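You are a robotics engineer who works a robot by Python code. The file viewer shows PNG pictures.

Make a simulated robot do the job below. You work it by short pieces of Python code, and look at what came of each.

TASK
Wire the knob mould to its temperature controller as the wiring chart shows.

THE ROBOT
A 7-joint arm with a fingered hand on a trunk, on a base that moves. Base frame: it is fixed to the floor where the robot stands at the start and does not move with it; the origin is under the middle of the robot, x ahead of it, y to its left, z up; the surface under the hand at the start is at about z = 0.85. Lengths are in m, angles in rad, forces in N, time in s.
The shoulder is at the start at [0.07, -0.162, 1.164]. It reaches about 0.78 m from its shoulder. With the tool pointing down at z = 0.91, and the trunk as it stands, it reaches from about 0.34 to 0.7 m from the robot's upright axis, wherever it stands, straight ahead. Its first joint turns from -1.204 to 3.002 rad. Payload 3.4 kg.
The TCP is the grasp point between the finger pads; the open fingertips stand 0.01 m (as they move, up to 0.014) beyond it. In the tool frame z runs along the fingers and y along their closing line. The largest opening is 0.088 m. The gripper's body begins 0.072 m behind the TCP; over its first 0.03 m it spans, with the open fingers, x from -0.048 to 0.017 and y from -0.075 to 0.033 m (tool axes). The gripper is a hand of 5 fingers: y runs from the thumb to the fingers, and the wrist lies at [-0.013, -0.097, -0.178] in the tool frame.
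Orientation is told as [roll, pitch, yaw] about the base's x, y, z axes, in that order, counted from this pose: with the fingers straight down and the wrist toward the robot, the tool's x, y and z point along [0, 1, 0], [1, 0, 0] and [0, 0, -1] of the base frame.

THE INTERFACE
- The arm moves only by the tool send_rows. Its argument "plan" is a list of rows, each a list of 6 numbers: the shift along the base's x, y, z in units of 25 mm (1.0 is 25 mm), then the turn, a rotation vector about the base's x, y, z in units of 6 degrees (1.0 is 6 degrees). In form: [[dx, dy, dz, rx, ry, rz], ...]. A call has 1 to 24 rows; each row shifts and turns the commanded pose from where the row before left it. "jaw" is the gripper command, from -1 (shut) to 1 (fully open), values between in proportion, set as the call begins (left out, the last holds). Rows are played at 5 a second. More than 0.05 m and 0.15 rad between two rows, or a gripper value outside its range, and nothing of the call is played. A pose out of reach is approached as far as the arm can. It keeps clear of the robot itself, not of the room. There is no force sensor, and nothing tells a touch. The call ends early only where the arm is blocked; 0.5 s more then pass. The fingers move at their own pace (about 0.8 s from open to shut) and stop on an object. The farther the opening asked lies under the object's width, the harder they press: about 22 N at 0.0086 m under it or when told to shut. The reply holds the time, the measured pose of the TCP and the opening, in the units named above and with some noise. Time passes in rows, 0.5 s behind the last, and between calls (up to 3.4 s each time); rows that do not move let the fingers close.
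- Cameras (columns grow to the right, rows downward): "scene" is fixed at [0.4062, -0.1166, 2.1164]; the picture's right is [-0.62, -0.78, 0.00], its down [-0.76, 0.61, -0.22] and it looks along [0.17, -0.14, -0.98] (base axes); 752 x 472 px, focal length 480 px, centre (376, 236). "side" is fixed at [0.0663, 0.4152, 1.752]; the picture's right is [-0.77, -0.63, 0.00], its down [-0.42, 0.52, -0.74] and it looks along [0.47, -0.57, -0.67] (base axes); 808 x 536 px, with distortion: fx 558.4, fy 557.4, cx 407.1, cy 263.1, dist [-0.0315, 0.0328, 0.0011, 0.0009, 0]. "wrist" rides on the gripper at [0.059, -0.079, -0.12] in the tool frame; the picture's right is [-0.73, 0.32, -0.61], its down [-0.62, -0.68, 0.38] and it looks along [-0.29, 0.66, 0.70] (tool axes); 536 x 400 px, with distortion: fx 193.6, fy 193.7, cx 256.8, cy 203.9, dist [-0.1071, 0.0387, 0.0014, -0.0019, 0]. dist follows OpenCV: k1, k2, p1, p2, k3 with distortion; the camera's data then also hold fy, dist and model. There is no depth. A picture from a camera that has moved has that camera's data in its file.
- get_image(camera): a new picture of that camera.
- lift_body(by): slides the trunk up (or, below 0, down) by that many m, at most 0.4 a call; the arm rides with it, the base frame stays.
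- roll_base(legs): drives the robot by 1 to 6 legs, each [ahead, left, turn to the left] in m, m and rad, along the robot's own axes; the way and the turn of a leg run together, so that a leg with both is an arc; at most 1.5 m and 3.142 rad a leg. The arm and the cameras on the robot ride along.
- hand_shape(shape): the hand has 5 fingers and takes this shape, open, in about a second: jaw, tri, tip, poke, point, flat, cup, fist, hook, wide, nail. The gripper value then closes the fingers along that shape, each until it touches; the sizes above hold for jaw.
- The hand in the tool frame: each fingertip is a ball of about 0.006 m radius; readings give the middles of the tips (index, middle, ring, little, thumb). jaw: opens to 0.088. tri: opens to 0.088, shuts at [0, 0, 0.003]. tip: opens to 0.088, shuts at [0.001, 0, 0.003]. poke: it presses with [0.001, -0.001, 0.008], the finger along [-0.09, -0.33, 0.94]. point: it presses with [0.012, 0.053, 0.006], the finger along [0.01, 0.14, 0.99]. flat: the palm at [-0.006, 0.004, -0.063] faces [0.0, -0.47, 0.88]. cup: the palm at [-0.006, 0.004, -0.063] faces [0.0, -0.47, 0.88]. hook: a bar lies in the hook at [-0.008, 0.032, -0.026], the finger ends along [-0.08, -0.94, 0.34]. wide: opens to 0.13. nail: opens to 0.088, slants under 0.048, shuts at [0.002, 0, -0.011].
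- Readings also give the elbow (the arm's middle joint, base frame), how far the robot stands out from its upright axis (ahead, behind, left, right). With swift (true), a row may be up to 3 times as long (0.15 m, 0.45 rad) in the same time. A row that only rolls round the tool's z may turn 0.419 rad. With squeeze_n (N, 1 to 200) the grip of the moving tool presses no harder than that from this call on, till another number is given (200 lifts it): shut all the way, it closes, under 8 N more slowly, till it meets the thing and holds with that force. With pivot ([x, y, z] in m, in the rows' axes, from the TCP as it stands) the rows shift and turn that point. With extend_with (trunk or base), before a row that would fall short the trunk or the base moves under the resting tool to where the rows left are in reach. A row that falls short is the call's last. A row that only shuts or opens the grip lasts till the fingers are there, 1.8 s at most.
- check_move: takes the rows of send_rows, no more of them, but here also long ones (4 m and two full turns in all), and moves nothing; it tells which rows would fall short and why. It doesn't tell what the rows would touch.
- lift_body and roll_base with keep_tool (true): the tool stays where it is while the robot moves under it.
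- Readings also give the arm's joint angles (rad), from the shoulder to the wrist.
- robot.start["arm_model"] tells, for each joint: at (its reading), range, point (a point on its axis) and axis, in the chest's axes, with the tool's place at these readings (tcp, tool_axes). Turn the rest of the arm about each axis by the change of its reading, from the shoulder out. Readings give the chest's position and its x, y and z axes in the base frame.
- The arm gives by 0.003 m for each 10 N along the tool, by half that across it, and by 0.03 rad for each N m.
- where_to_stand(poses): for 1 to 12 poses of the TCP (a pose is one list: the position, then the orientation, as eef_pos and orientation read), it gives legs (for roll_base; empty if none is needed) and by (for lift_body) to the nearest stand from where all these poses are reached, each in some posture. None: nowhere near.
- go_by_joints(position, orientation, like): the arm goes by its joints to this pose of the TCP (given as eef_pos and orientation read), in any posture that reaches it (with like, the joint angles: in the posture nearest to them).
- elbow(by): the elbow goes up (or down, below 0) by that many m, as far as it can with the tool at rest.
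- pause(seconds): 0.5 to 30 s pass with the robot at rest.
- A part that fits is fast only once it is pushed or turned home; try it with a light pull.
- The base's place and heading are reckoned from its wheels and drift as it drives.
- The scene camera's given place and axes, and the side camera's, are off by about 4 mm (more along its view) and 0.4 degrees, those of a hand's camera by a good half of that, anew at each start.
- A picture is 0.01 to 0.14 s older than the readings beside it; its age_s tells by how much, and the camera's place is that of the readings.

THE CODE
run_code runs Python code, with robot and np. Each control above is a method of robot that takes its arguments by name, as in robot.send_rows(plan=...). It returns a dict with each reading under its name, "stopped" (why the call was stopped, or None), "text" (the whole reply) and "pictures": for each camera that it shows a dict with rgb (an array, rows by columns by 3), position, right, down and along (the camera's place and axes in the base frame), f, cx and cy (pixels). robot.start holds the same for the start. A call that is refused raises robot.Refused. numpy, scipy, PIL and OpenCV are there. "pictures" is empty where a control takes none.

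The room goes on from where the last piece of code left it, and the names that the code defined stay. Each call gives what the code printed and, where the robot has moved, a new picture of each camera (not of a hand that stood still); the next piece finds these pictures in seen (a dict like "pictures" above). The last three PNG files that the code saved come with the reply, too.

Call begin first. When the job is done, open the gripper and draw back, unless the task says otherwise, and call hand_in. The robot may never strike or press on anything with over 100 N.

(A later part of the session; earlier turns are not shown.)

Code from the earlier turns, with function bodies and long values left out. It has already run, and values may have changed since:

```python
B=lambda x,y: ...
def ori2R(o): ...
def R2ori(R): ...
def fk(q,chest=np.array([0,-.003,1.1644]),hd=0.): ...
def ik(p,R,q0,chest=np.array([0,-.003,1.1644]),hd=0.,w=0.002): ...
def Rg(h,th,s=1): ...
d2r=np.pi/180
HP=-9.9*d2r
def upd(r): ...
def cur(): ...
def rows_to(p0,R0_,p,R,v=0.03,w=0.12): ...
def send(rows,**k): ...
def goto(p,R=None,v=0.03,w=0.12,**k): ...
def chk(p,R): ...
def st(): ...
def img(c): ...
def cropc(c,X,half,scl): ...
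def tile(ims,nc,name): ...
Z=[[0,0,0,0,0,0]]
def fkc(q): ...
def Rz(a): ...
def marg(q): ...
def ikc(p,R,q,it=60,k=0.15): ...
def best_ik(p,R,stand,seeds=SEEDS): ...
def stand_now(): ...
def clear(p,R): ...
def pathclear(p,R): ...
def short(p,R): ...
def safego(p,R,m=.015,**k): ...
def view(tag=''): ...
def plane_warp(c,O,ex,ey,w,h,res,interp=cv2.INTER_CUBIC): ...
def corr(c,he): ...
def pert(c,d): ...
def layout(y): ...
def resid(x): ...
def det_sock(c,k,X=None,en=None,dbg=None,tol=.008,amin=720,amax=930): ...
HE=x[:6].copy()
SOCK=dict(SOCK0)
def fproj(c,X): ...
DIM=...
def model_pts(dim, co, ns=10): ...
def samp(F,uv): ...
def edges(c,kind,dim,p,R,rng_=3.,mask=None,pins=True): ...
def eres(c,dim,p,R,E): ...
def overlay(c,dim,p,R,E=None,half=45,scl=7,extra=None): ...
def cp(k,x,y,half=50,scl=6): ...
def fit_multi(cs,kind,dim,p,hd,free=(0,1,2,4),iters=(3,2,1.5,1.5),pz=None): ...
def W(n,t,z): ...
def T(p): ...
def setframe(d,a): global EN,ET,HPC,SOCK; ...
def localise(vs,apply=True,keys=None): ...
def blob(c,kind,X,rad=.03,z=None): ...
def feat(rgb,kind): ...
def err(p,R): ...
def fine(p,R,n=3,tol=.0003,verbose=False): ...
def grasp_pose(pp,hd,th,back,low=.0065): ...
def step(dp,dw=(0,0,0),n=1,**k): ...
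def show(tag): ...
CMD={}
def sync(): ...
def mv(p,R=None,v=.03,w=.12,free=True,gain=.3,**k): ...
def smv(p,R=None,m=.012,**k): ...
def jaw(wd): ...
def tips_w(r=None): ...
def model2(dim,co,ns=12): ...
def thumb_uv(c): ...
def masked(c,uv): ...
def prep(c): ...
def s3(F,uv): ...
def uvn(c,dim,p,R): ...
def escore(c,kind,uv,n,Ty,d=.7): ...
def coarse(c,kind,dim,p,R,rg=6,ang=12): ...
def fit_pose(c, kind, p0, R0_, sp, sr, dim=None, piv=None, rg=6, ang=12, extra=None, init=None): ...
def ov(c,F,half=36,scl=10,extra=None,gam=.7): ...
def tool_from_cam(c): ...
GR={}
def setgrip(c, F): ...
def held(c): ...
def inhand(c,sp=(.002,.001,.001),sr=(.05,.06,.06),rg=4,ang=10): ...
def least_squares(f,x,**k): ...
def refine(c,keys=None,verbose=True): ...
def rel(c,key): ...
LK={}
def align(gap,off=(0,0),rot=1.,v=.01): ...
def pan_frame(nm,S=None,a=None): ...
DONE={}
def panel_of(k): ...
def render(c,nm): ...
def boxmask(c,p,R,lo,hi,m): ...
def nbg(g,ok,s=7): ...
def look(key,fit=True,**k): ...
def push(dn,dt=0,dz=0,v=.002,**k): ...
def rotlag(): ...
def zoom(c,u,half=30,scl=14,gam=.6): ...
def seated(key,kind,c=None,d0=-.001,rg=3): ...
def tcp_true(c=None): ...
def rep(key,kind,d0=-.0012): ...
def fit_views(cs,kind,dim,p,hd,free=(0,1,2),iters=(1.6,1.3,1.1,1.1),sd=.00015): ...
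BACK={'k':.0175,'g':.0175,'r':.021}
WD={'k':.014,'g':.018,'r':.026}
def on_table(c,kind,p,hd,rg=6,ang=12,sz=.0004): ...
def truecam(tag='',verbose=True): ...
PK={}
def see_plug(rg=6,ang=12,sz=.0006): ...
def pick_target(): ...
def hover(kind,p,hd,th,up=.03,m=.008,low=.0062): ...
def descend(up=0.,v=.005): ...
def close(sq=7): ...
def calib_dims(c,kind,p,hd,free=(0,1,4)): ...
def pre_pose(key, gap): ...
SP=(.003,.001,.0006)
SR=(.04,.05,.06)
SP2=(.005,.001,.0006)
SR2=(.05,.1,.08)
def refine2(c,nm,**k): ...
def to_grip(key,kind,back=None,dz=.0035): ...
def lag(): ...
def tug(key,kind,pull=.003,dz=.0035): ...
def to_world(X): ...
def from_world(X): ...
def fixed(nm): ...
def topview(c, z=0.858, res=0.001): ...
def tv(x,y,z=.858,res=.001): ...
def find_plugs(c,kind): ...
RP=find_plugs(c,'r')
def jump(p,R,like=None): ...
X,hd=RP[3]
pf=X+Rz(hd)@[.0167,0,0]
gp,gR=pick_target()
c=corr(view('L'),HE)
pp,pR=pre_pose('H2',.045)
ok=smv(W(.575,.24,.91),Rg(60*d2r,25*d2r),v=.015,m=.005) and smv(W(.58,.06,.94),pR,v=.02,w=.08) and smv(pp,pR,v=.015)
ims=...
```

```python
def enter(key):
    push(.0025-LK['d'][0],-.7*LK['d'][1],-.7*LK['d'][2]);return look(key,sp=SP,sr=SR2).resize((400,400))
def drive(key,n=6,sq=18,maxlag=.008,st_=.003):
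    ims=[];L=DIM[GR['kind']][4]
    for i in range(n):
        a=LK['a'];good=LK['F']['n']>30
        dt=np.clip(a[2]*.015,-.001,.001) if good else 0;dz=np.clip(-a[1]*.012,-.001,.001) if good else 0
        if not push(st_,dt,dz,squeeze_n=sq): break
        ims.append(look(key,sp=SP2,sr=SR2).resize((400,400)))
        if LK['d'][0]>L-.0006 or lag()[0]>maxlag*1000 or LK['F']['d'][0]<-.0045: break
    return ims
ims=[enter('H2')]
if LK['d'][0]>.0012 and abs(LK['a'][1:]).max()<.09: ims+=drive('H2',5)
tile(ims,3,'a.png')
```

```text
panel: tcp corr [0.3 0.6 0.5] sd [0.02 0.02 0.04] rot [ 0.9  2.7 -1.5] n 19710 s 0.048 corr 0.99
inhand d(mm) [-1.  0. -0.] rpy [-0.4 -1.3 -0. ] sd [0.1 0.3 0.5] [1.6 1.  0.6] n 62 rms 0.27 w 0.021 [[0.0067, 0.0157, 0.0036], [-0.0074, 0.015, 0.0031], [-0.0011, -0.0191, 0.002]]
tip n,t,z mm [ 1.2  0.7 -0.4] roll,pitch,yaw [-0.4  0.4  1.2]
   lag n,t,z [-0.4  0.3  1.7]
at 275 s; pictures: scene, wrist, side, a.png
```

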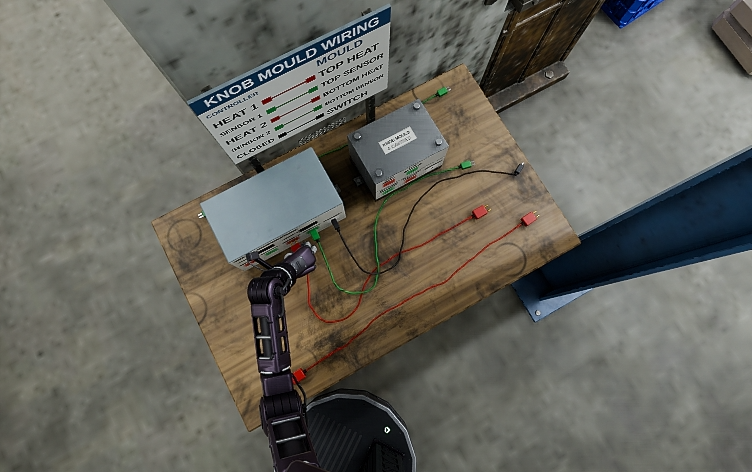

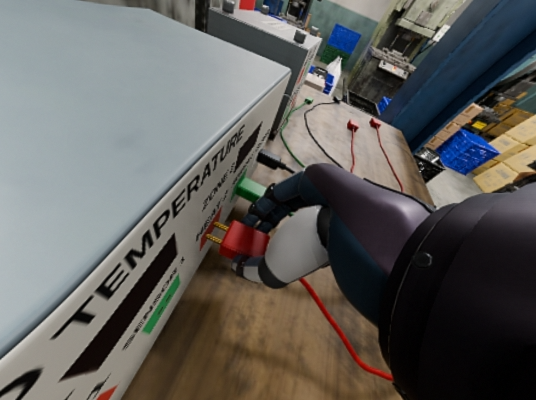

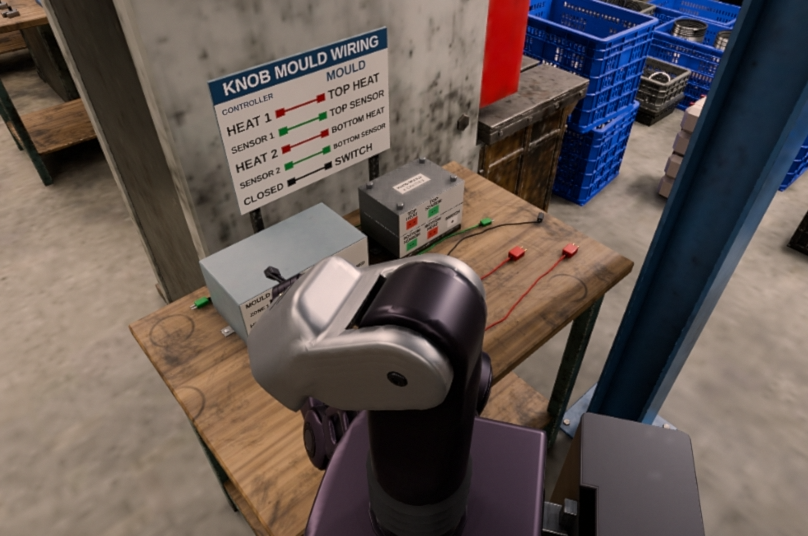

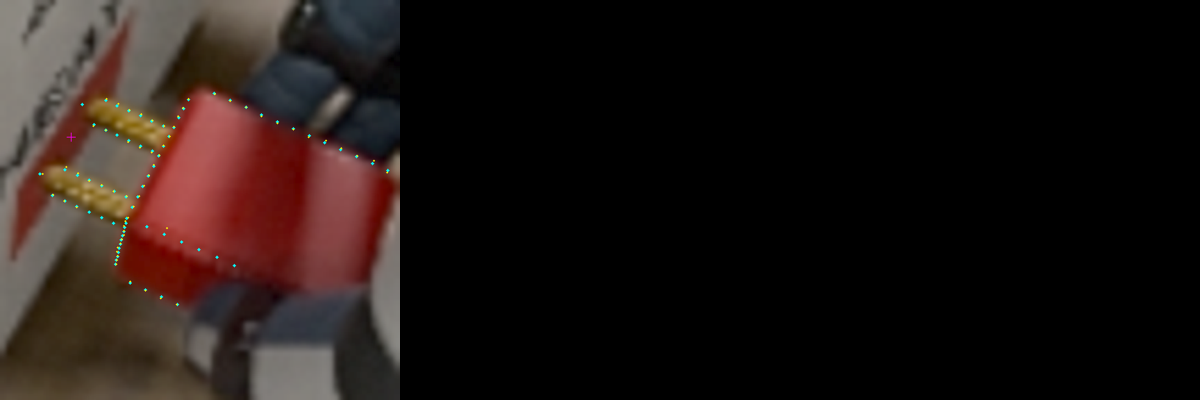

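```python
ims=drive('H2',6);tile(ims,3,'a.png')
```

```text
panel: tcp corr [ 0.4 -0.4 -1.6] sd [0.02 0.03 0.04] rot [ 1.4  2.2 -1.5] n 17726 s 0.046 corr 0.99
inhand d(mm) [-1.  -0.1  0. ] rpy [-0.4 -1.8 -1.4] sd [0.1 0.3 0.5] [1.6 0.8 0.6] n 58 rms 0.21 w 0.0184 [[0.0057, 0.0156, 0.0035], [-0.0074, 0.015, 0.0031], [-0.0003, -0.0187, 0.0023]]
tip n,t,z mm [3.7 0.3 0.5] roll,pitch,yaw [-0.5 -0.1 -0.1]
   lag n,t,z [0.1 0.4 1.3]
panel: tcp corr [ 0.5 -1.1 -0.4] sd [0.02 0.03 0.05] rot [-0.9  3.5 -2.1] n 14500 s 0.05 corr 0.98
inhand d(mm) [-1.3 -0.2 -0. ] rpy [-0.4 -2.5 -0.3] sd [0.2 0.3 0.5] [1.6 1.  0.7] n 59 rms 0.23 w 0.0183 [[0.0057, 0.0156, 0.0035], [-0.0074, 0.015, 0.0031], [-0.0006, -0.019, 0.0025]]
tip n,t,z mm [6.9 0.6 1.1] roll,pitch,yaw [-0.5 -0.8  0.9]
   lag n,t,z [-0.5  1.3  0.6]
panel: tcp corr [ 0.4  0.2 -0.2] sd [0.02 0.03 0.05] rot [-0.6  3.4 -1.3] n 12566 s 0.048 corr 0.99
inhand d(mm) [-1.9 -0.   0. ] rpy [-1.  -0.9 -0.3] sd [0.1 0.3 0.5] [1.6 1.  0.7] n 58 rms 0.31 w 0.0183 [[0.0057, 0.0156, 0.0035], [-0.0074, 0.015, 0.0031], [-0.0006, -0.019, 0.0025]]
tip n,t,z mm [8.1 0.5 0.3] roll,pitch,yaw [-1.1  0.9  0.9]
   lag n,t,z [-0.   0.4 -0.2]
panel: tcp corr [-1.4  0.5 -0.4] sd [0.02 0.04 0.06] rot [ 1.2  5.1 -1. ] n 11085 s 0.047 corr 0.99
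inhand d(mm) [-2.3  0.  -0.1] rpy [ 0.4 -2.3  0.7] sd [0.2 0.3 0.5] [1.7 1.  0.7] n 57 rms 0.29 w 0.0184 [[0.0057, 0.0156, 0.0035], [-0.0074, 0.015, 0.0031], [-0.003, -0.0175, 0.0015]]
tip n,t,z mm [9.2 0.5 1.2] roll,pitch,yaw [ 0.4 -0.5  1.8]
   lag n,t,z [ 1.6  2.  -0.4]
panel: tcp corr [ 0.   0.1 -0.1] sd [0.02 0.04 0.06] rot [ 0.6  4.9 -0.3] n 9911 s 0.045 corr 0.99
inhand d(mm) [-2.8  0.  -0. ] rpy [ 0.3 -1.5  0.6] sd [0.1 0.3 0.5] [1.9 1.  0.7] n 51 rms 0.31 w 0.0184 [[0.0057, 0.0156, 0.0035], [-0.0091, 0.0151, 0.0039], [-0.003, -0.0175, 0.0015]]
tip n,t,z mm [9.8 0.5 0.8] roll,pitch,yaw [0.2 0.4 1.7]
   lag n,t,z [ 4.2  3.  -0.3]
panel: tcp corr [-1.2 -0.5 -1.5] sd [0.02 0.05 0.08] rot [-0.4  3.1 -0.5] n 7237 s 0.047 corr 0.99
inhand d(mm) [-1.4  0.1  0. ] rpy [-0.2 -4.3 -1.4] sd [0.1 0.3 0.5] [2.1 0.9 0.6] n 46 rms 0.33 w 0.0184 [[0.0057, 0.0156, 0.0035], [-0.0091, 0.0151, 0.0039], [-0.0007, -0.018, 0.0022]]
tip n,t,z mm [15.   0.1  2. ] roll,pitch,yaw [-0.4 -2.5 -0.3]
   lag n,t,z [3.6 1.1 0.2]
at 282 s; pictures: scene, wrist, side, a.png
```

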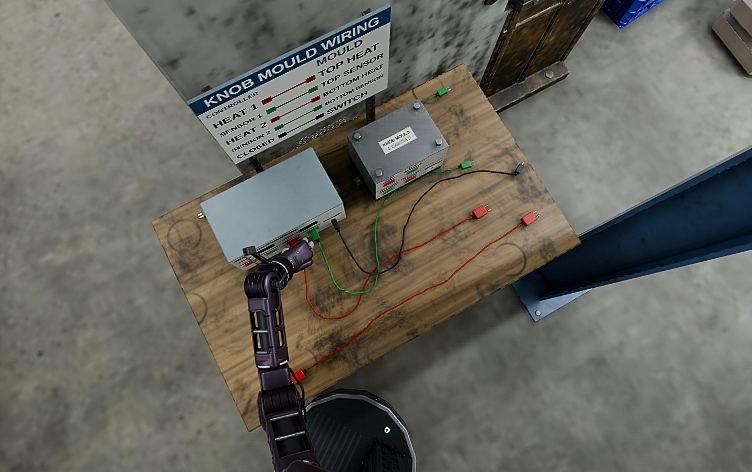

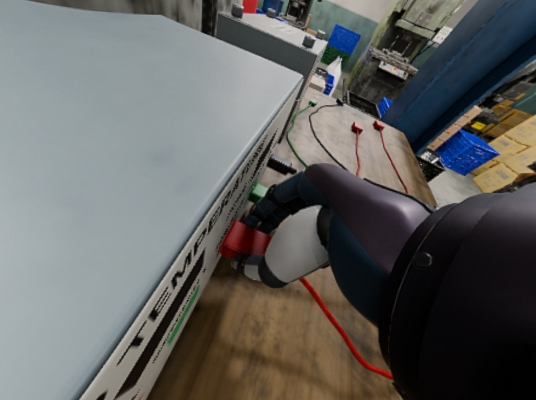

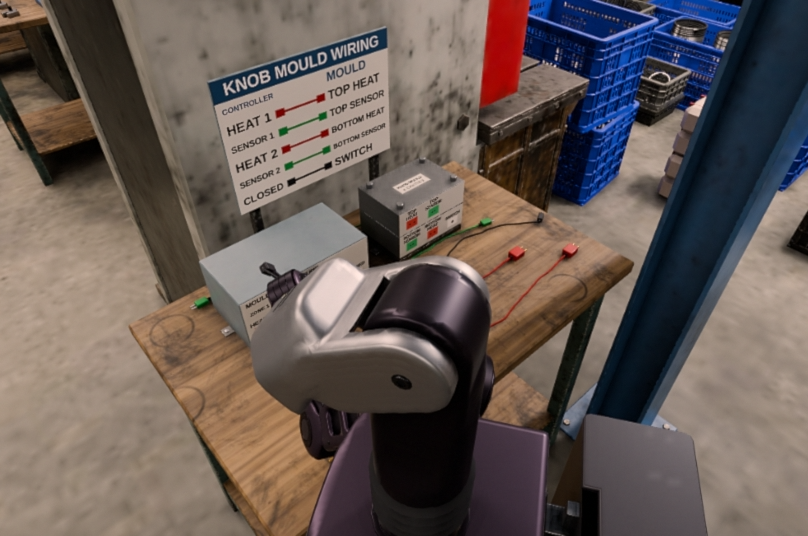

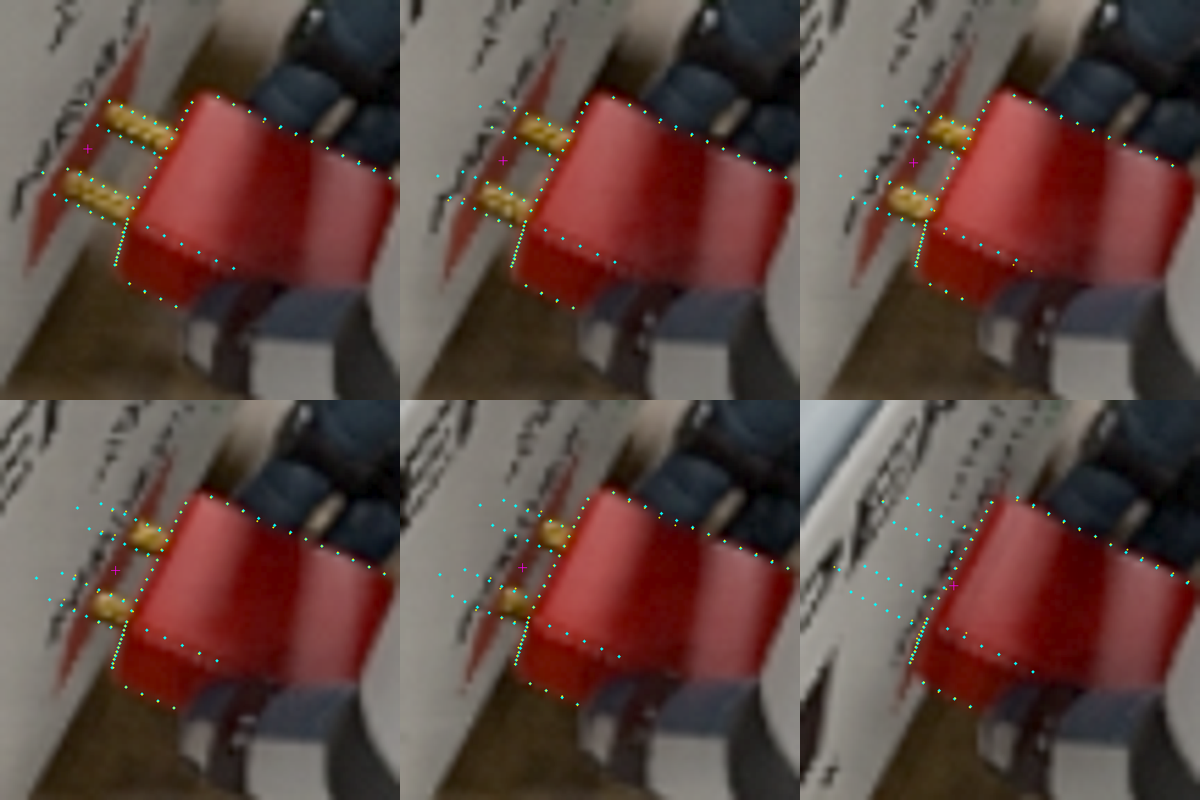

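```python
def finish(key,extra=.002):
    kind=GR['kind'];push(extra);l=lag();print('pressed lag',l)
    push(-max(l[0],2)/1000-.0005,squeeze_n=8);l0=lag();push(-.003,v=.0015);print('pull lag',l0,lag())
    send(Z*3,jaw=jaw(WD[kind]+.010));GR['kind']=None;push(-.010,v=.004);return rep(key,kind,-.0005)
im=finish('H2');tile([im],1,'a.png')
```

```text
pressed lag [5.2 1.2 0.4]
pull lag [1.3 1.9 0.9] [0.4 0.9 0.9]
panel: tcp corr [-1.   0.6 -1.3] sd [0.02 0.02 0.04] rot [ 1.5  4.1 -2.3] n 19191 s 0.047 corr 0.98
H2 face n,t,z [0.  0.3 0.4] rpy [-2.6  0.5 -0.9] n 80 rms 0.39
   lag [ 0.7 -1.4  1.1] tcp [-32.9   1.6   3.5] w 0.0362
at 288 s; pictures: scene, wrist, side, a.png
```

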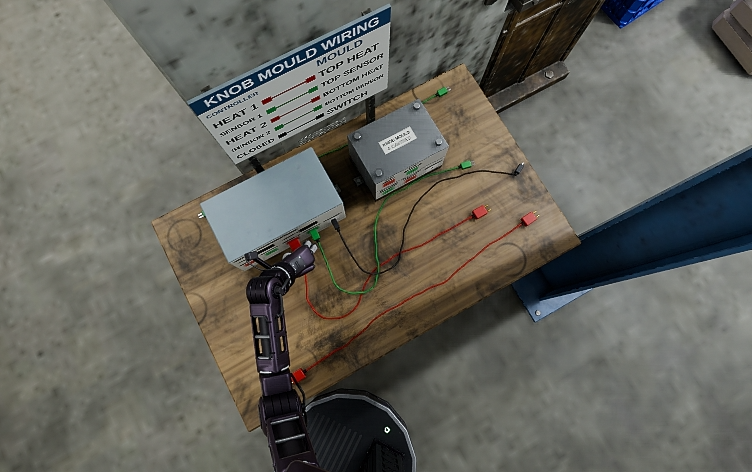

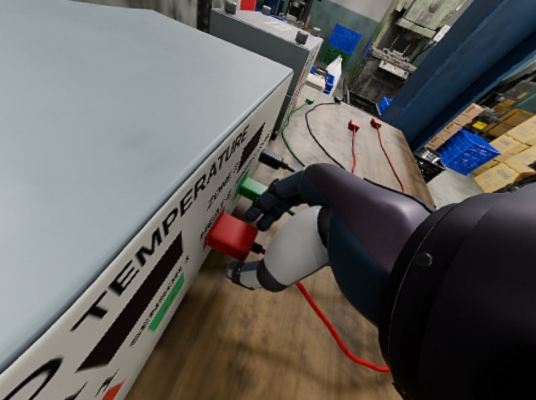

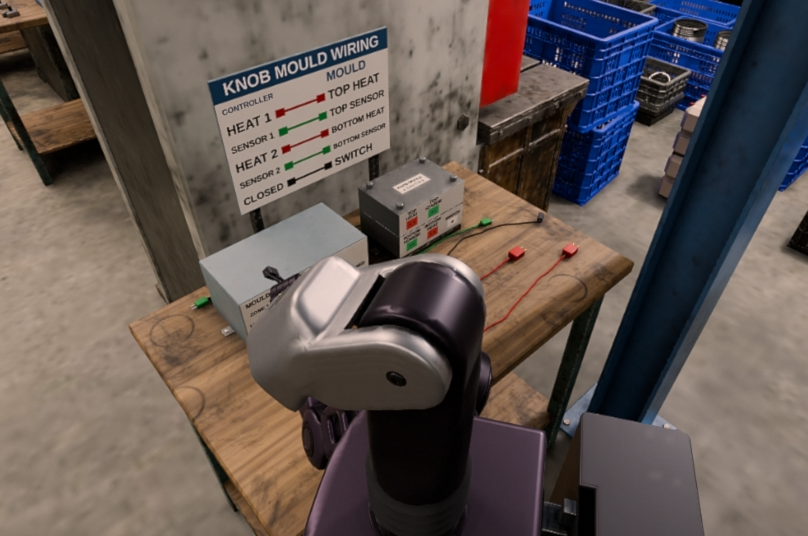

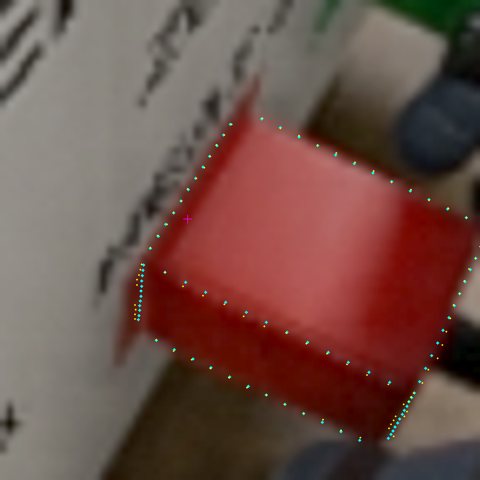

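```python
DONE['H2']='r'
push(0,0,.04,v=.012);push(-.03,.02,.02,v=.015);sync()
X=W(.441,.168,.86);hd=84*d2r;pf=X+Rz(hd)@[.0167,0,0]
PK.update(kind='r',p=pf,hd=hd,th=25*d2r,low=.0062);gp,gR=pick_target()
s_=stand_now()
for z in(1.25,1.3,1.35,1.4): print(z,best_ik(gp,gR,s_[:3]+(z,)),best_ik(SOCK['H1']-Rz(HPC)@[.02,0,0],Rg(HPC,25*d2r),s_[:3]+(z,))[:2])
print(short(gp+[0,0,.05],gR));st()
```

```text
1.25 (np.float64(0.19687275737342258), array([-0.8257,  0.1539,  0.6198,  2.3164,  0.793 , -0.9059,  0.2892]), array([ 0.0967, -0.008 ,  1.0282])) (np.float64(0.23374195319482535), array([ 0.7352, -0.1677,  1.037 ,  1.4948, -1.1825, -1.1486,  1.37  ]))
1.3 (np.float64(0.3557992854884713), array([-0.7961,  0.1467,  0.5342,  2.1411,  0.7937, -0.7611,  0.1885]), array([ 0.1013, -0.0012,  1.0707])) (np.float64(0.28548097656955107), array([ 0.6375, -0.1159,  0.9824,  1.3517,  2.0036,  1.1107, -1.6082]))
1.35 (np.float64(0.3899185610752893), array([-0.762 ,  0.1833,  0.436 ,  1.9459,  0.8222, -0.5934,  0.117 ]), array([ 0.1142, -0.0046,  1.1146])) (np.float64(0.3255718053815116), array([ 0.6098, -0.0759,  1.0094,  1.1622, -1.1832, -1.0037,  1.6939]))
1.4 (np.float64(0.44228319208442635), array([-0.7096,  0.8391, -0.3145,  1.7268,  2.315 ,  0.349 , -0.7981]), array([ 0.2451, -0.115 ,  1.2217])) (np.float64(0.4077526465267083), array([ 0.593 ,  0.0063,  0.9974,  0.896 , -1.2585, -0.9136,  1.9218]))
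every row is in reach
p [0.6856, -0.0726, 0.965] o [0.414, -0.003, -1.721] w 0.0362 q [0.585, -0.026, 1.044, 1.756, -0.885, -1.304, 1.066] elb [0.4278, 0.2007, 1.0432] chest [0.1248, 0.2519, 1.2894]
at 290 s; pictures: scene, wrist, side
```

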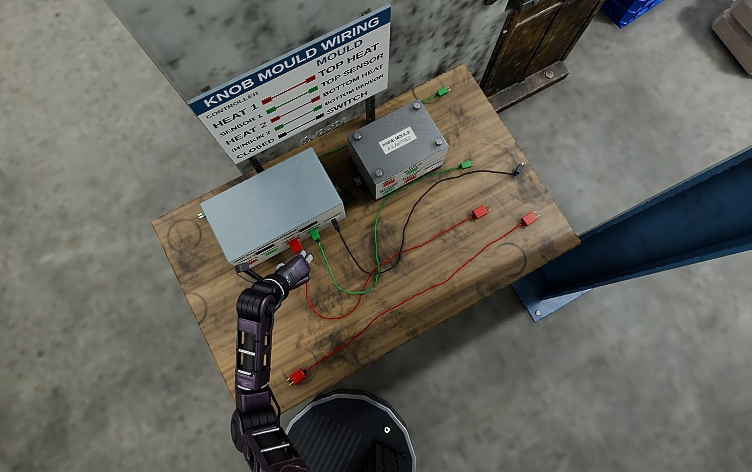

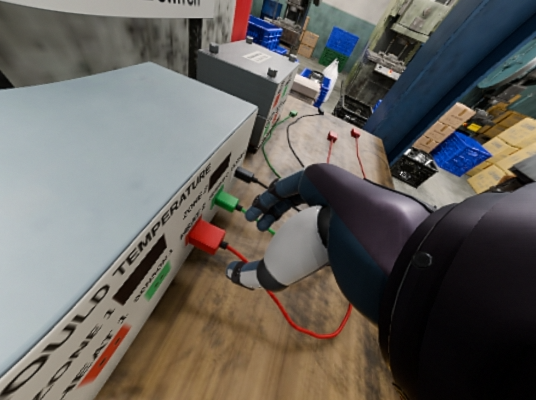

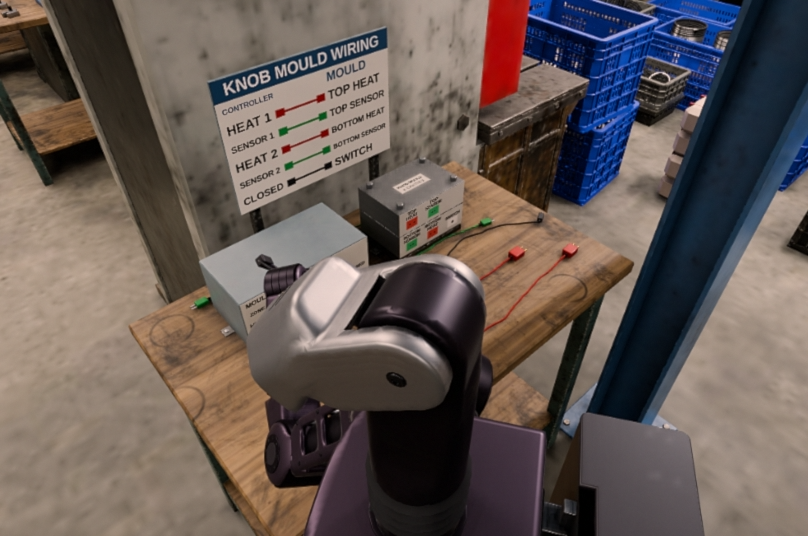

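```python
upd(robot.lift_body(by=.05));sync()
X,hd=RP[6];pf=X+Rz(hd)@[.0167,0,0]
PK.update(kind='r',p=pf,hd=hd,th=25*d2r,low=.0062);gp,gR=pick_target()
ok=smv(W(.56,.13,.96),Rg(40*d2r,25*d2r)) and smv(gp+[0,0,.07],gR) and hover('r',pf,hd,25*d2r,up=.035)
st()
if ok:
    ims=[see_plug(rg=8,sz=.0003)];descend(.008,v=.008);ims.append(see_plug(sz=.0003));tile(ims,2,'a.png')
```

```text
p [0.4629, 0.0891, 0.8979] o [0.441, -0.006, -0.11] w 0.0375 q [-0.869, 0.298, 0.391, 2.135, 0.639, -0.602, 0.459] elb [0.1122, -0.0456, 1.1307] chest [0.1229, 0.251, 1.3409]
cam by reading plug [0.4369 0.1901 0.8601] hd 85.5 rel [ 21.8   1.6 -38. ] dh 2.0 dz -0.1 n 72 rms 0.23
cam by ctl [ 0.9 -0.1 -0.4] plug [0.4383 0.1907 0.86  ] hd 85.4 rel [ 22.3   0.  -11.9] dh -0.3 dz -0.2 n 84 rms 0.34
at 300 s; pictures: scene, wrist, side, a.png
```

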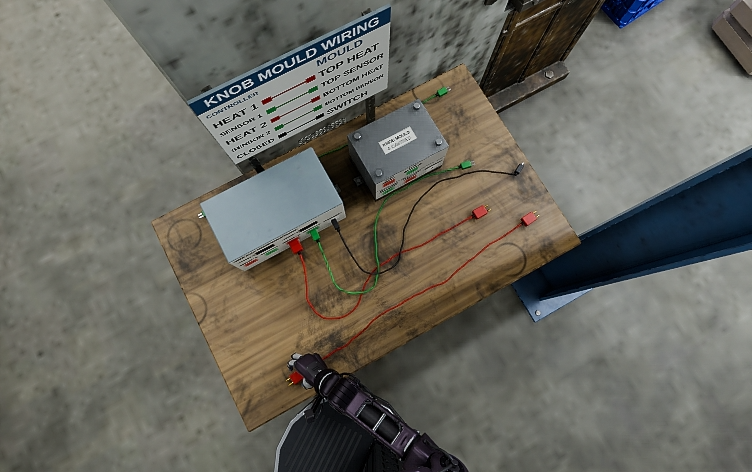

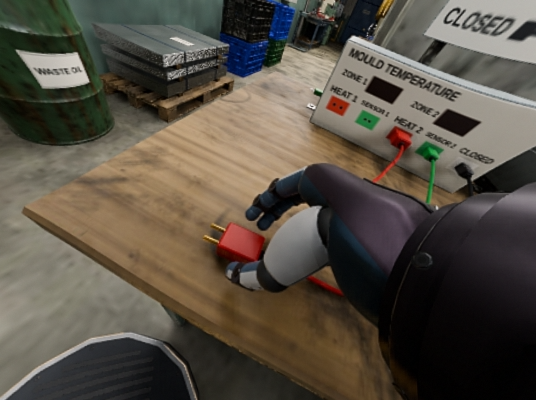

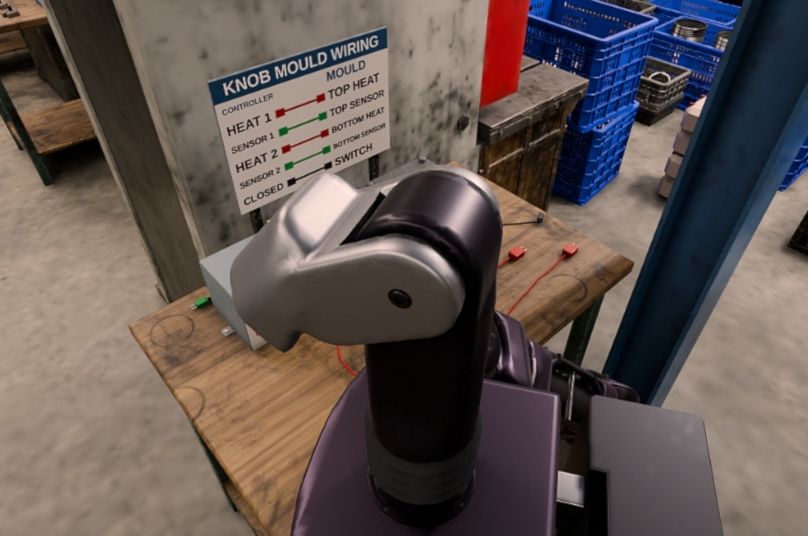

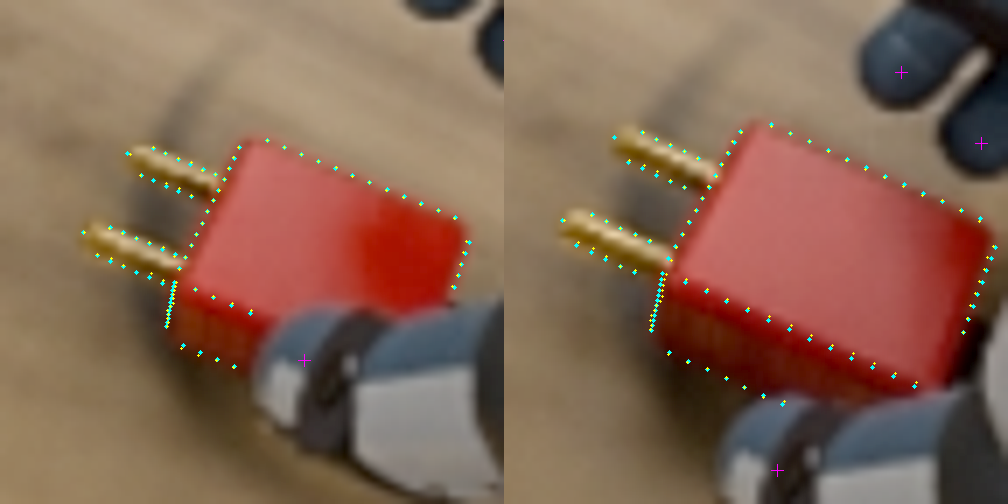

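```python
def take(sq=7):
    descend(0,v=.003);ims=[see_plug(sz=.0003)]
    if abs(PK['rel'][1]-.0012)>.002 or abs(PK['rel'][0]-BACK[PK['kind']])>.0017: descend(0,v=.003)
    ims.append(close(sq));mv(CMD['p']+[0,0,.012],v=.004,free=False);c=corr(view('L'),HE);ims.append(ov(c,inhand(c,sp=SP,sr=SR),scl=7));return ims
def lineup(key):
    ims=[look(key,sp=SP,sr=SR)];align(.015);ims.append(look(key,sp=SP,sr=SR));align(.0025,rot=.7,v=.004);ims.append(look(key,sp=SP,sr=SR));return [i.resize((504,504)) for i in ims]
ims=take()
pp,pR=pre_pose('H1',.045)
ok=smv(W(.48,.16,.91),Rg(65*d2r,25*d2r),v=.012,m=.005) and smv(W(.60,.145,.92),pR,v=.015,w=.08) and smv(pp,pR,v=.012);st()
if ok: ims+=lineup('H1')
tile(ims,3,'a.png')
```

```text
cam by ctl [ 0.9  0.1 -1.1] plug [0.4381 0.1903 0.8601] hd 85.0 rel [20.1  3.1 -3.2] dh -0.7 dz -0.1 n 74 rms 0.36
cam by ctl [ 0.8  0.2 -1.1] plug [0.4378 0.19   0.8602] hd 85.5 rel [19.7  3.2 -3.1] dh -0.2 dz -0.0 n 69 rms 0.37
w 0.022 [[0.0073, 0.0159, 0.003], [-0.008, 0.0158, 0.0029], [-0.0001, -0.0196, 0.0023]]
inhand d(mm) [-0.  -0.2 -0.2] rpy [ 0.3 -0.1 -0.1] sd [0.2 0.3 0.5] [1.1 1.  0.6] n 70 rms 0.29 w 0.022 [[0.0073, 0.0159, 0.003], [-0.008, 0.0158, 0.0029], [-0.0001, -0.0196, 0.0023]]
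p [0.682, 0.0292, 0.9083] o [0.428, -0.005, -1.725] w 0.022 q [0.26, -0.024, 0.576, 1.538, -0.834, -1.368, 1.737] elb [0.3529, 0.174, 1.0479] chest [0.1239, 0.2506, 1.3411]
panel: tcp corr [-0.9 -0.6 -0.1] sd [0.03 0.04 0.04] rot [-0.3  2.1 -0.6] n 12577 s 0.029 corr 0.99
inhand d(mm) [ 0.  -0.3 -0. ] rpy [-0.4 -1.1  1.8] sd [0.1 0.3 0.5] [1.5 0.9 0.6] n 56 rms 0.25 w 0.0221 [[0.0073, 0.0159, 0.003], [-0.0072, 0.0164, 0.0028], [-0.0006, -0.0171, 0.0018]]
tip n,t,z mm [-45.4   1.    3.1] roll,pitch,yaw [-0.5 -0.4  1.9]
   lag n,t,z [ 0.3 -0.  -1.1]
panel: tcp corr [-0.6 -2.  -0.6] sd [0.04 0.08 0.06] rot [-0.5  2.1  0.2] n 8396 s 0.037 corr 0.99
inhand d(mm) [ 0.6 -0.6 -0.4] rpy [-0.8 -1.   1.5] sd [0.1 0.3 0.4] [1.4 0.9 0.5] n 65 rms 0.36 w 0.0216 [[0.0073, 0.0159, 0.003], [-0.0072, 0.0164, 0.0028], [-0.0006, -0.0171, 0.0018]]
tip n,t,z mm [-14.9  -1.2   0.1] roll,pitch,yaw [-0.2 -0.3 -0.3]
   lag n,t,z [ 0.7  0.7 -0.7]
panel: tcp corr [-1.1 -0.4  0.6] sd [0.05 0.15 0.11] rot [ 0.1  2.5 -1.2] n 5401 s 0.042 corr 0.99
inhand d(mm) [ 0.4 -0.4 -0.1] rpy [-0.4 -0.8  1.6] sd [0.1 0.3 0.5] [1.5 0.9 0.6] n 57 rms 0.3 w 0.0216 [[0.0073, 0.0159, 0.003], [-0.0072, 0.0164, 0.0028], [-0.0006, -0.0171, 0.0018]]
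tip n,t,z mm [-2.5  0.7 -0.5] roll,pitch,yaw [ 0.3  0.4 -0.3]
   lag n,t,z [0.5 0.9 0.9]
at 317 s; pictures: scene, wrist, side, a.png
```

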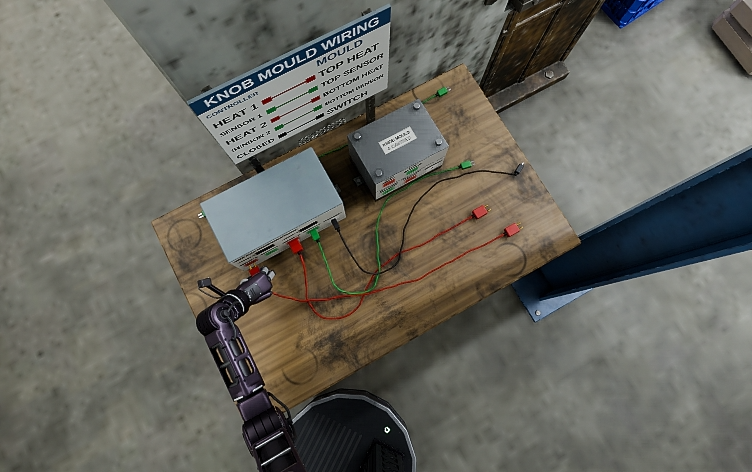

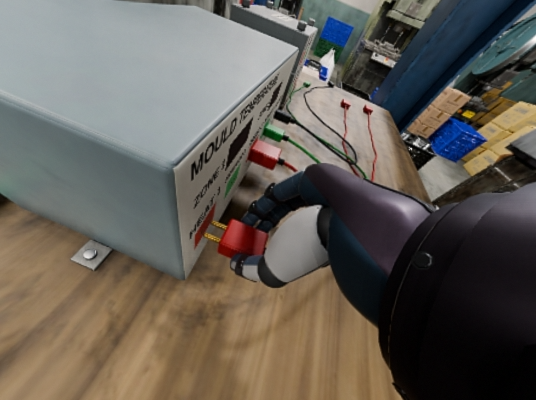

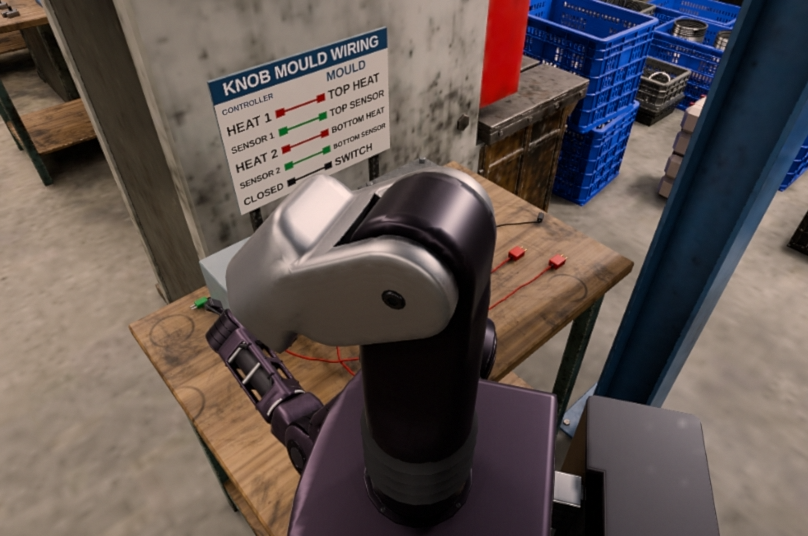

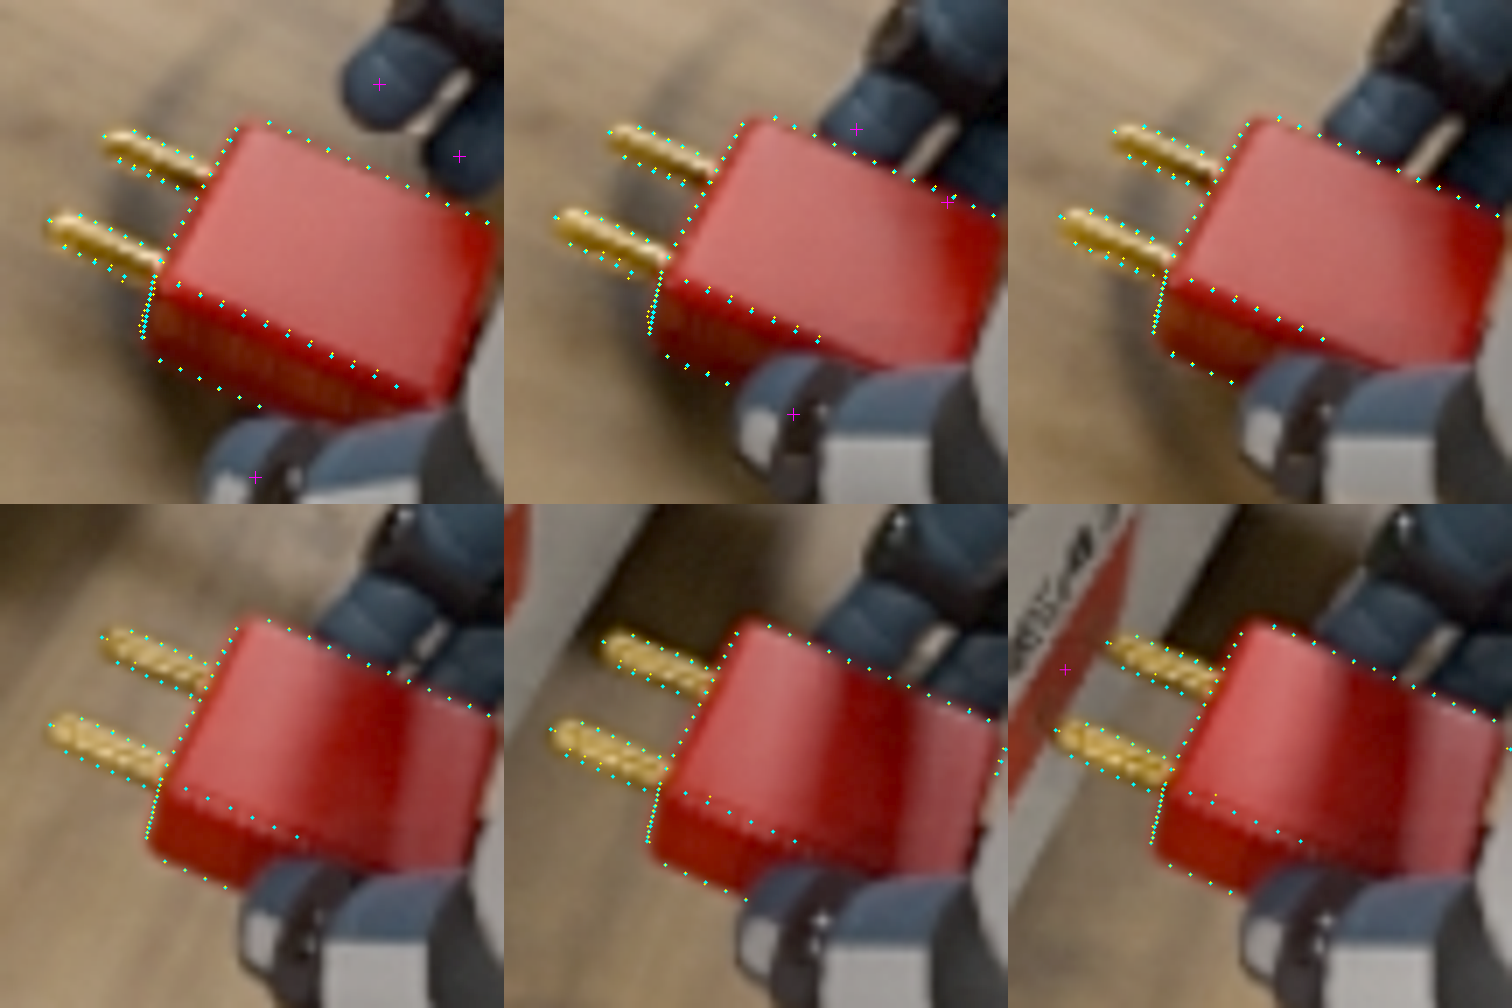

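```python
ims=[enter('H1')]
if LK['d'][0]>.0008 and abs(LK['a'][1:]).max()<.09: ims+=drive('H1',7)
tile(ims,4,'a.png')
```

```text
panel: tcp corr [-1.1  0.1  1.2] sd [0.06 0.21 0.15] rot [ 0.9  2.5 -2.5] n 4355 s 0.044 corr 0.99
inhand d(mm) [ 0.8 -0.3  0. ] rpy [ 0.4 -1.8  0.4] sd [0.1 0.3 0.5] [1.5 0.8 0.5] n 63 rms 0.34 w 0.0199 [[0.007, 0.0157, 0.0037], [-0.0072, 0.0164, 0.0028], [0.0012, -0.0191, 0.0028]]
tip n,t,z mm [ 2.4 -0.4 -0. ] roll,pitch,yaw [ 1.  -0.6 -1.5]
   lag n,t,z [ 1.3  1.  -0.2]
panel: tcp corr [-0.1 -0.8 -0. ] sd [0.07 0.24 0.18] rot [ 1.3  1.4 -1.9] n 3876 s 0.045 corr 0.99
inhand d(mm) [ 0.3 -0.2 -0. ] rpy [ 0.1 -2.6  1.9] sd [0.2 0.3 0.5] [1.6 1.  0.7] n 59 rms 0.28 w 0.0179 [[0.0073, 0.0149, 0.0028], [-0.0072, 0.0147, 0.0029], [0.0007, -0.0176, 0.0021]]
tip n,t,z mm [3.8 0.2 0.9] roll,pitch,yaw [ 0.7 -1.3 -0.1]
   lag n,t,z [ 2.   0.3 -0.4]
panel: tcp corr [-0.3 -0.4  0.2] sd [0.07 0.26 0.2 ] rot [ 1.1  1.6 -2.1] n 3571 s 0.046 corr 0.98
inhand d(mm) [-0.1 -0.3 -0.1] rpy [-1.8 -2.4  2.4] sd [0.1 0.3 0.5] [1.7 0.9 0.6] n 55 rms 0.27 w 0.0179 [[0.0073, 0.0149, 0.0028], [-0.0072, 0.0147, 0.0029], [0.0007, -0.0176, 0.0021]]
tip n,t,z mm [5.1 0.2 0.7] roll,pitch,yaw [-1.1 -1.   0.4]
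   lag n,t,z [1.7 0.4 0.3]
panel: tcp corr [-0.9  0.5 -0. ] sd [0.08 0.33 0.26] rot [ 1.2  2.2 -2.5] n 2947 s 0.056 corr 0.98
inhand d(mm) [-0.2  0.  -0.1] rpy [-0.3 -2.4  1.8] sd [0.2 0.3 0.5] [1.7 1.  0.7] n 52 rms 0.27 w 0.0173 [[0.0066, 0.0156, 0.0043], [-0.0091, 0.0143, 0.0024], [0.0007, -0.0176, 0.0021]]
tip n,t,z mm [8.2 0.3 1.2] roll,pitch,yaw [ 0.2 -1.1 -0.1]
   lag n,t,z [ 3.7  1.1 -0.5]
panel: tcp corr [-0.1  1.2  0.3] sd [0.09 0.37 0.3 ] rot [ 0.5  2.1 -1.4] n 2595 s 0.063 corr 0.97
inhand d(mm) [-0.9  0.3 -0.1] rpy [-0.6 -1.6  2.8] sd [0.2 0.3 0.5] [1.7 1.  0.7] n 56 rms 0.3 w 0.0172 [[0.0066, 0.0156, 0.0043], [-0.0091, 0.0143, 0.0024], [-0.0007, -0.0178, 0.0021]]
tip n,t,z mm [9.  0.3 1.2] roll,pitch,yaw [ 0.  -0.2  0.8]
   lag n,t,z [ 4.4  0.9 -0.6]
panel: tcp corr [ 0.3  0.  -0.1] sd [0.09 0.39 0.32] rot [ 0.9  1.3 -1.3] n 2290 s 0.06 corr 0.97
inhand d(mm) [-1.5  0.1 -0. ] rpy [-0.5 -1.5  2.4] sd [0.2 0.3 0.5] [1.8 1.  0.7] n 55 rms 0.31 w 0.0184 [[0.0064, 0.0141, 0.0033], [-0.0077, 0.0155, 0.003], [-0.0007, -0.0178, 0.0021]]
tip n,t,z mm [9.9 0.5 1.2] roll,pitch,yaw [ 0.2 -0.   0.3]
   lag n,t,z [5.2 1.4 0.3]
panel: tcp corr [-0.   0.4  0.3] sd [0.1  0.5  0.42] rot [ 0.5  1.3 -1.6] n 1639 s 0.068 corr 0.96
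inhand d(mm) [-0.1  0.1 -0. ] rpy [ 1.2 -5.4  2. ] sd [0.2 0.3 0.5] [1.9 1.1 0.7] n 53 rms 0.36 w 0.0191 [[0.0068, 0.0151, 0.0033], [-0.0067, 0.0146, 0.0028], [0.0001, -0.0183, 0.0022]]
tip n,t,z mm [15.2  0.3  2.7] roll,pitch,yaw [ 1.7 -4.  -0.1]
   lag n,t,z [4.9 1.1 0.8]
at 326 s; pictures: scene, wrist, side, a.png
```

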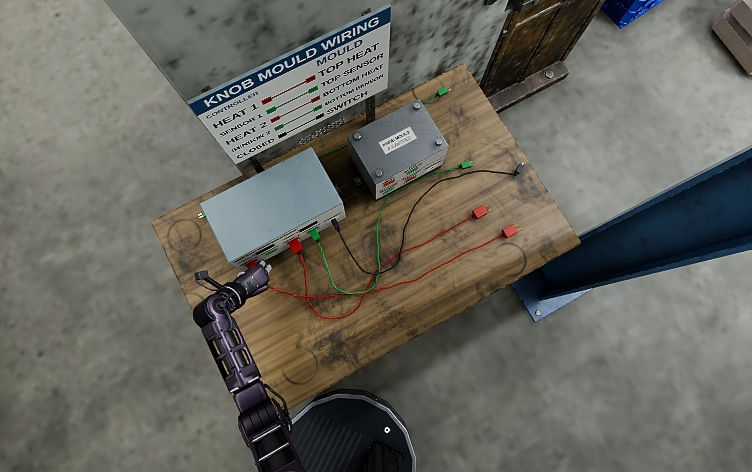

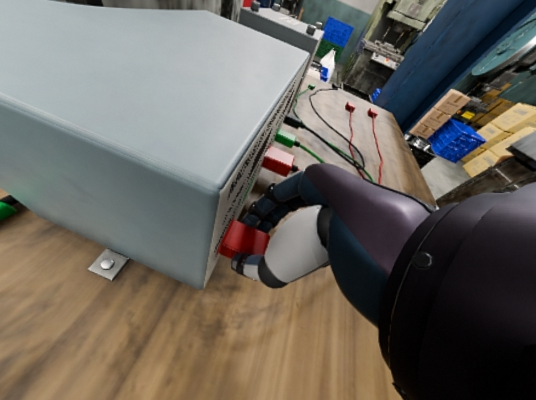

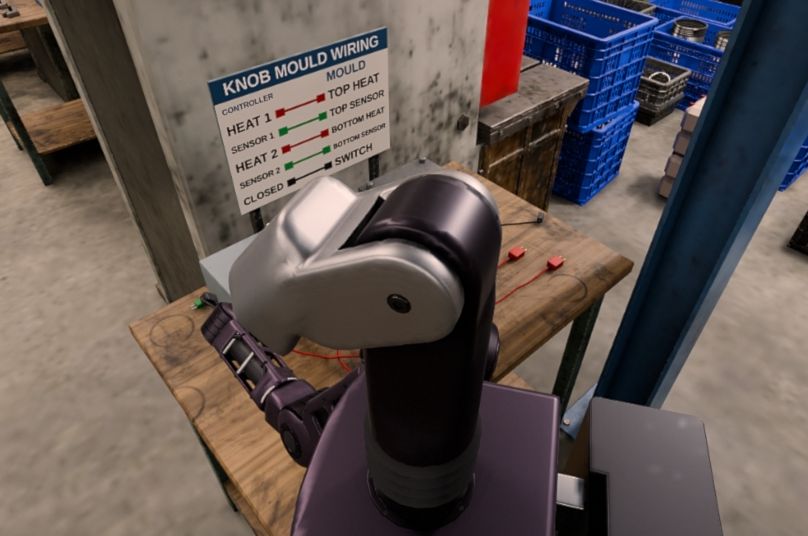

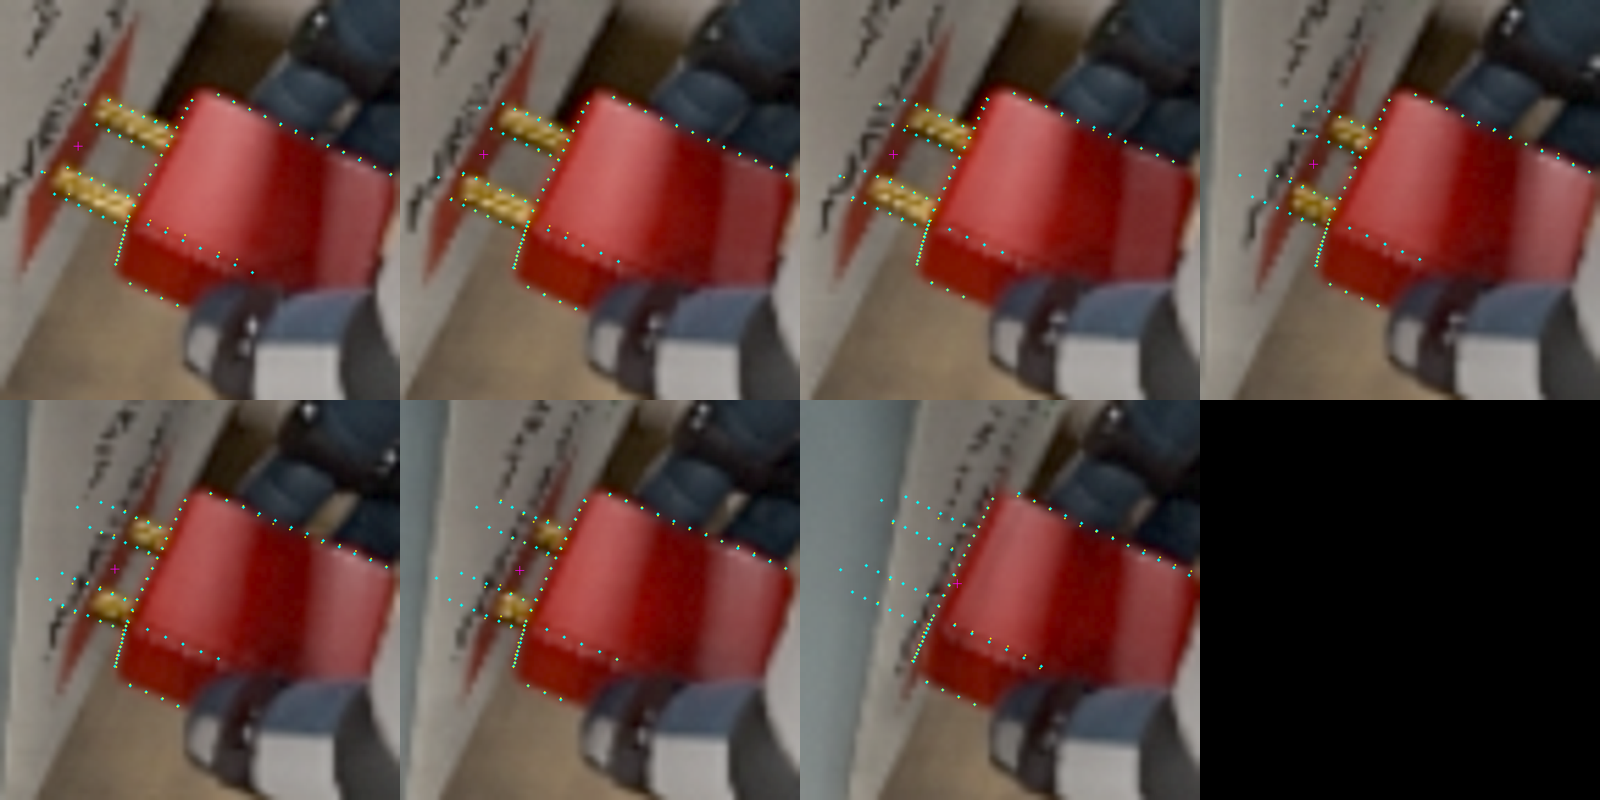

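```python
im=finish('H1',.0015);DONE['H1']='r'
push(0,0,.04,v=.012);push(-.03,.02,.03,v=.015);sync()
for nm,p,R in[('g2L',W(.93,.21,.864),Rg(80*d2r,18*d2r))]:
    for st_ in [(.70,.65,-100),(.80,.65,-100),(.9,.65,-100),(.70,.65,-60),(.6,.65,-60),(.5,.65,-45),(.7,.65,-20),(.8,.65,-20),(.6,.65,0),(.9,.65,-60)]:
        bb=W(st_[0],st_[1],0)
        print(st_,[round(best_ik(p,R,(bb[0],bb[1],st_[2]*d2r,z))[0],2) for z in(1.25,1.35)])
c=fixed('scene');c2=fixed('side')
tile([im,cropc(c2,Rz(HP)@[.94,.2,.858],30,8),cropc(c,Rz(HP)@[.94,.2,.858],30,8)],3,'a.png')
```

```text
pressed lag [6.1 1.2 0.6]
pull lag [ 1.3  1.3 -1.7] [-0.2  2.2  0.2]
panel: tcp corr [-0.5  0.1 -0.3] sd [0.06 0.21 0.16] rot [ 1.7  2.1 -0.9] n 5020 s 0.056 corr 0.97
H1 face n,t,z [-0.1  0.4  0.5] rpy [-2.8  1.  -1. ] n 72 rms 0.31
   lag [0.4 0.4 0.8] tcp [-33.   -1.2   3.5] w 0.0355
(0.7, 0.65, -100) [np.float64(0.04), np.float64(-0.04)]
(0.8, 0.65, -100) [np.float64(0.48), np.float64(-0.0)]
(0.9, 0.65, -100) [np.float64(0.5), np.float64(0.46)]
(0.7, 0.65, -60) [np.float64(0.78), np.float64(0.79)]
(0.6, 0.65, -60) [np.float64(0.77), np.float64(0.44)]
(0.5, 0.65, -45) [np.float64(0.74), np.float64(-0.02)]
(0.7, 0.65, -20) [np.float64(0.78), np.float64(1.07)]
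(0.8, 0.65, -20) [np.float64(0.73), np.float64(0.86)]
(0.6, 0.65, 0) [np.float64(0.84), np.float64(0.88)]
(0.9, 0.65, -60) [np.float64(0.7), np.float64(0.68)]
at 335 s; pictures: scene, wrist, side, a.png
```

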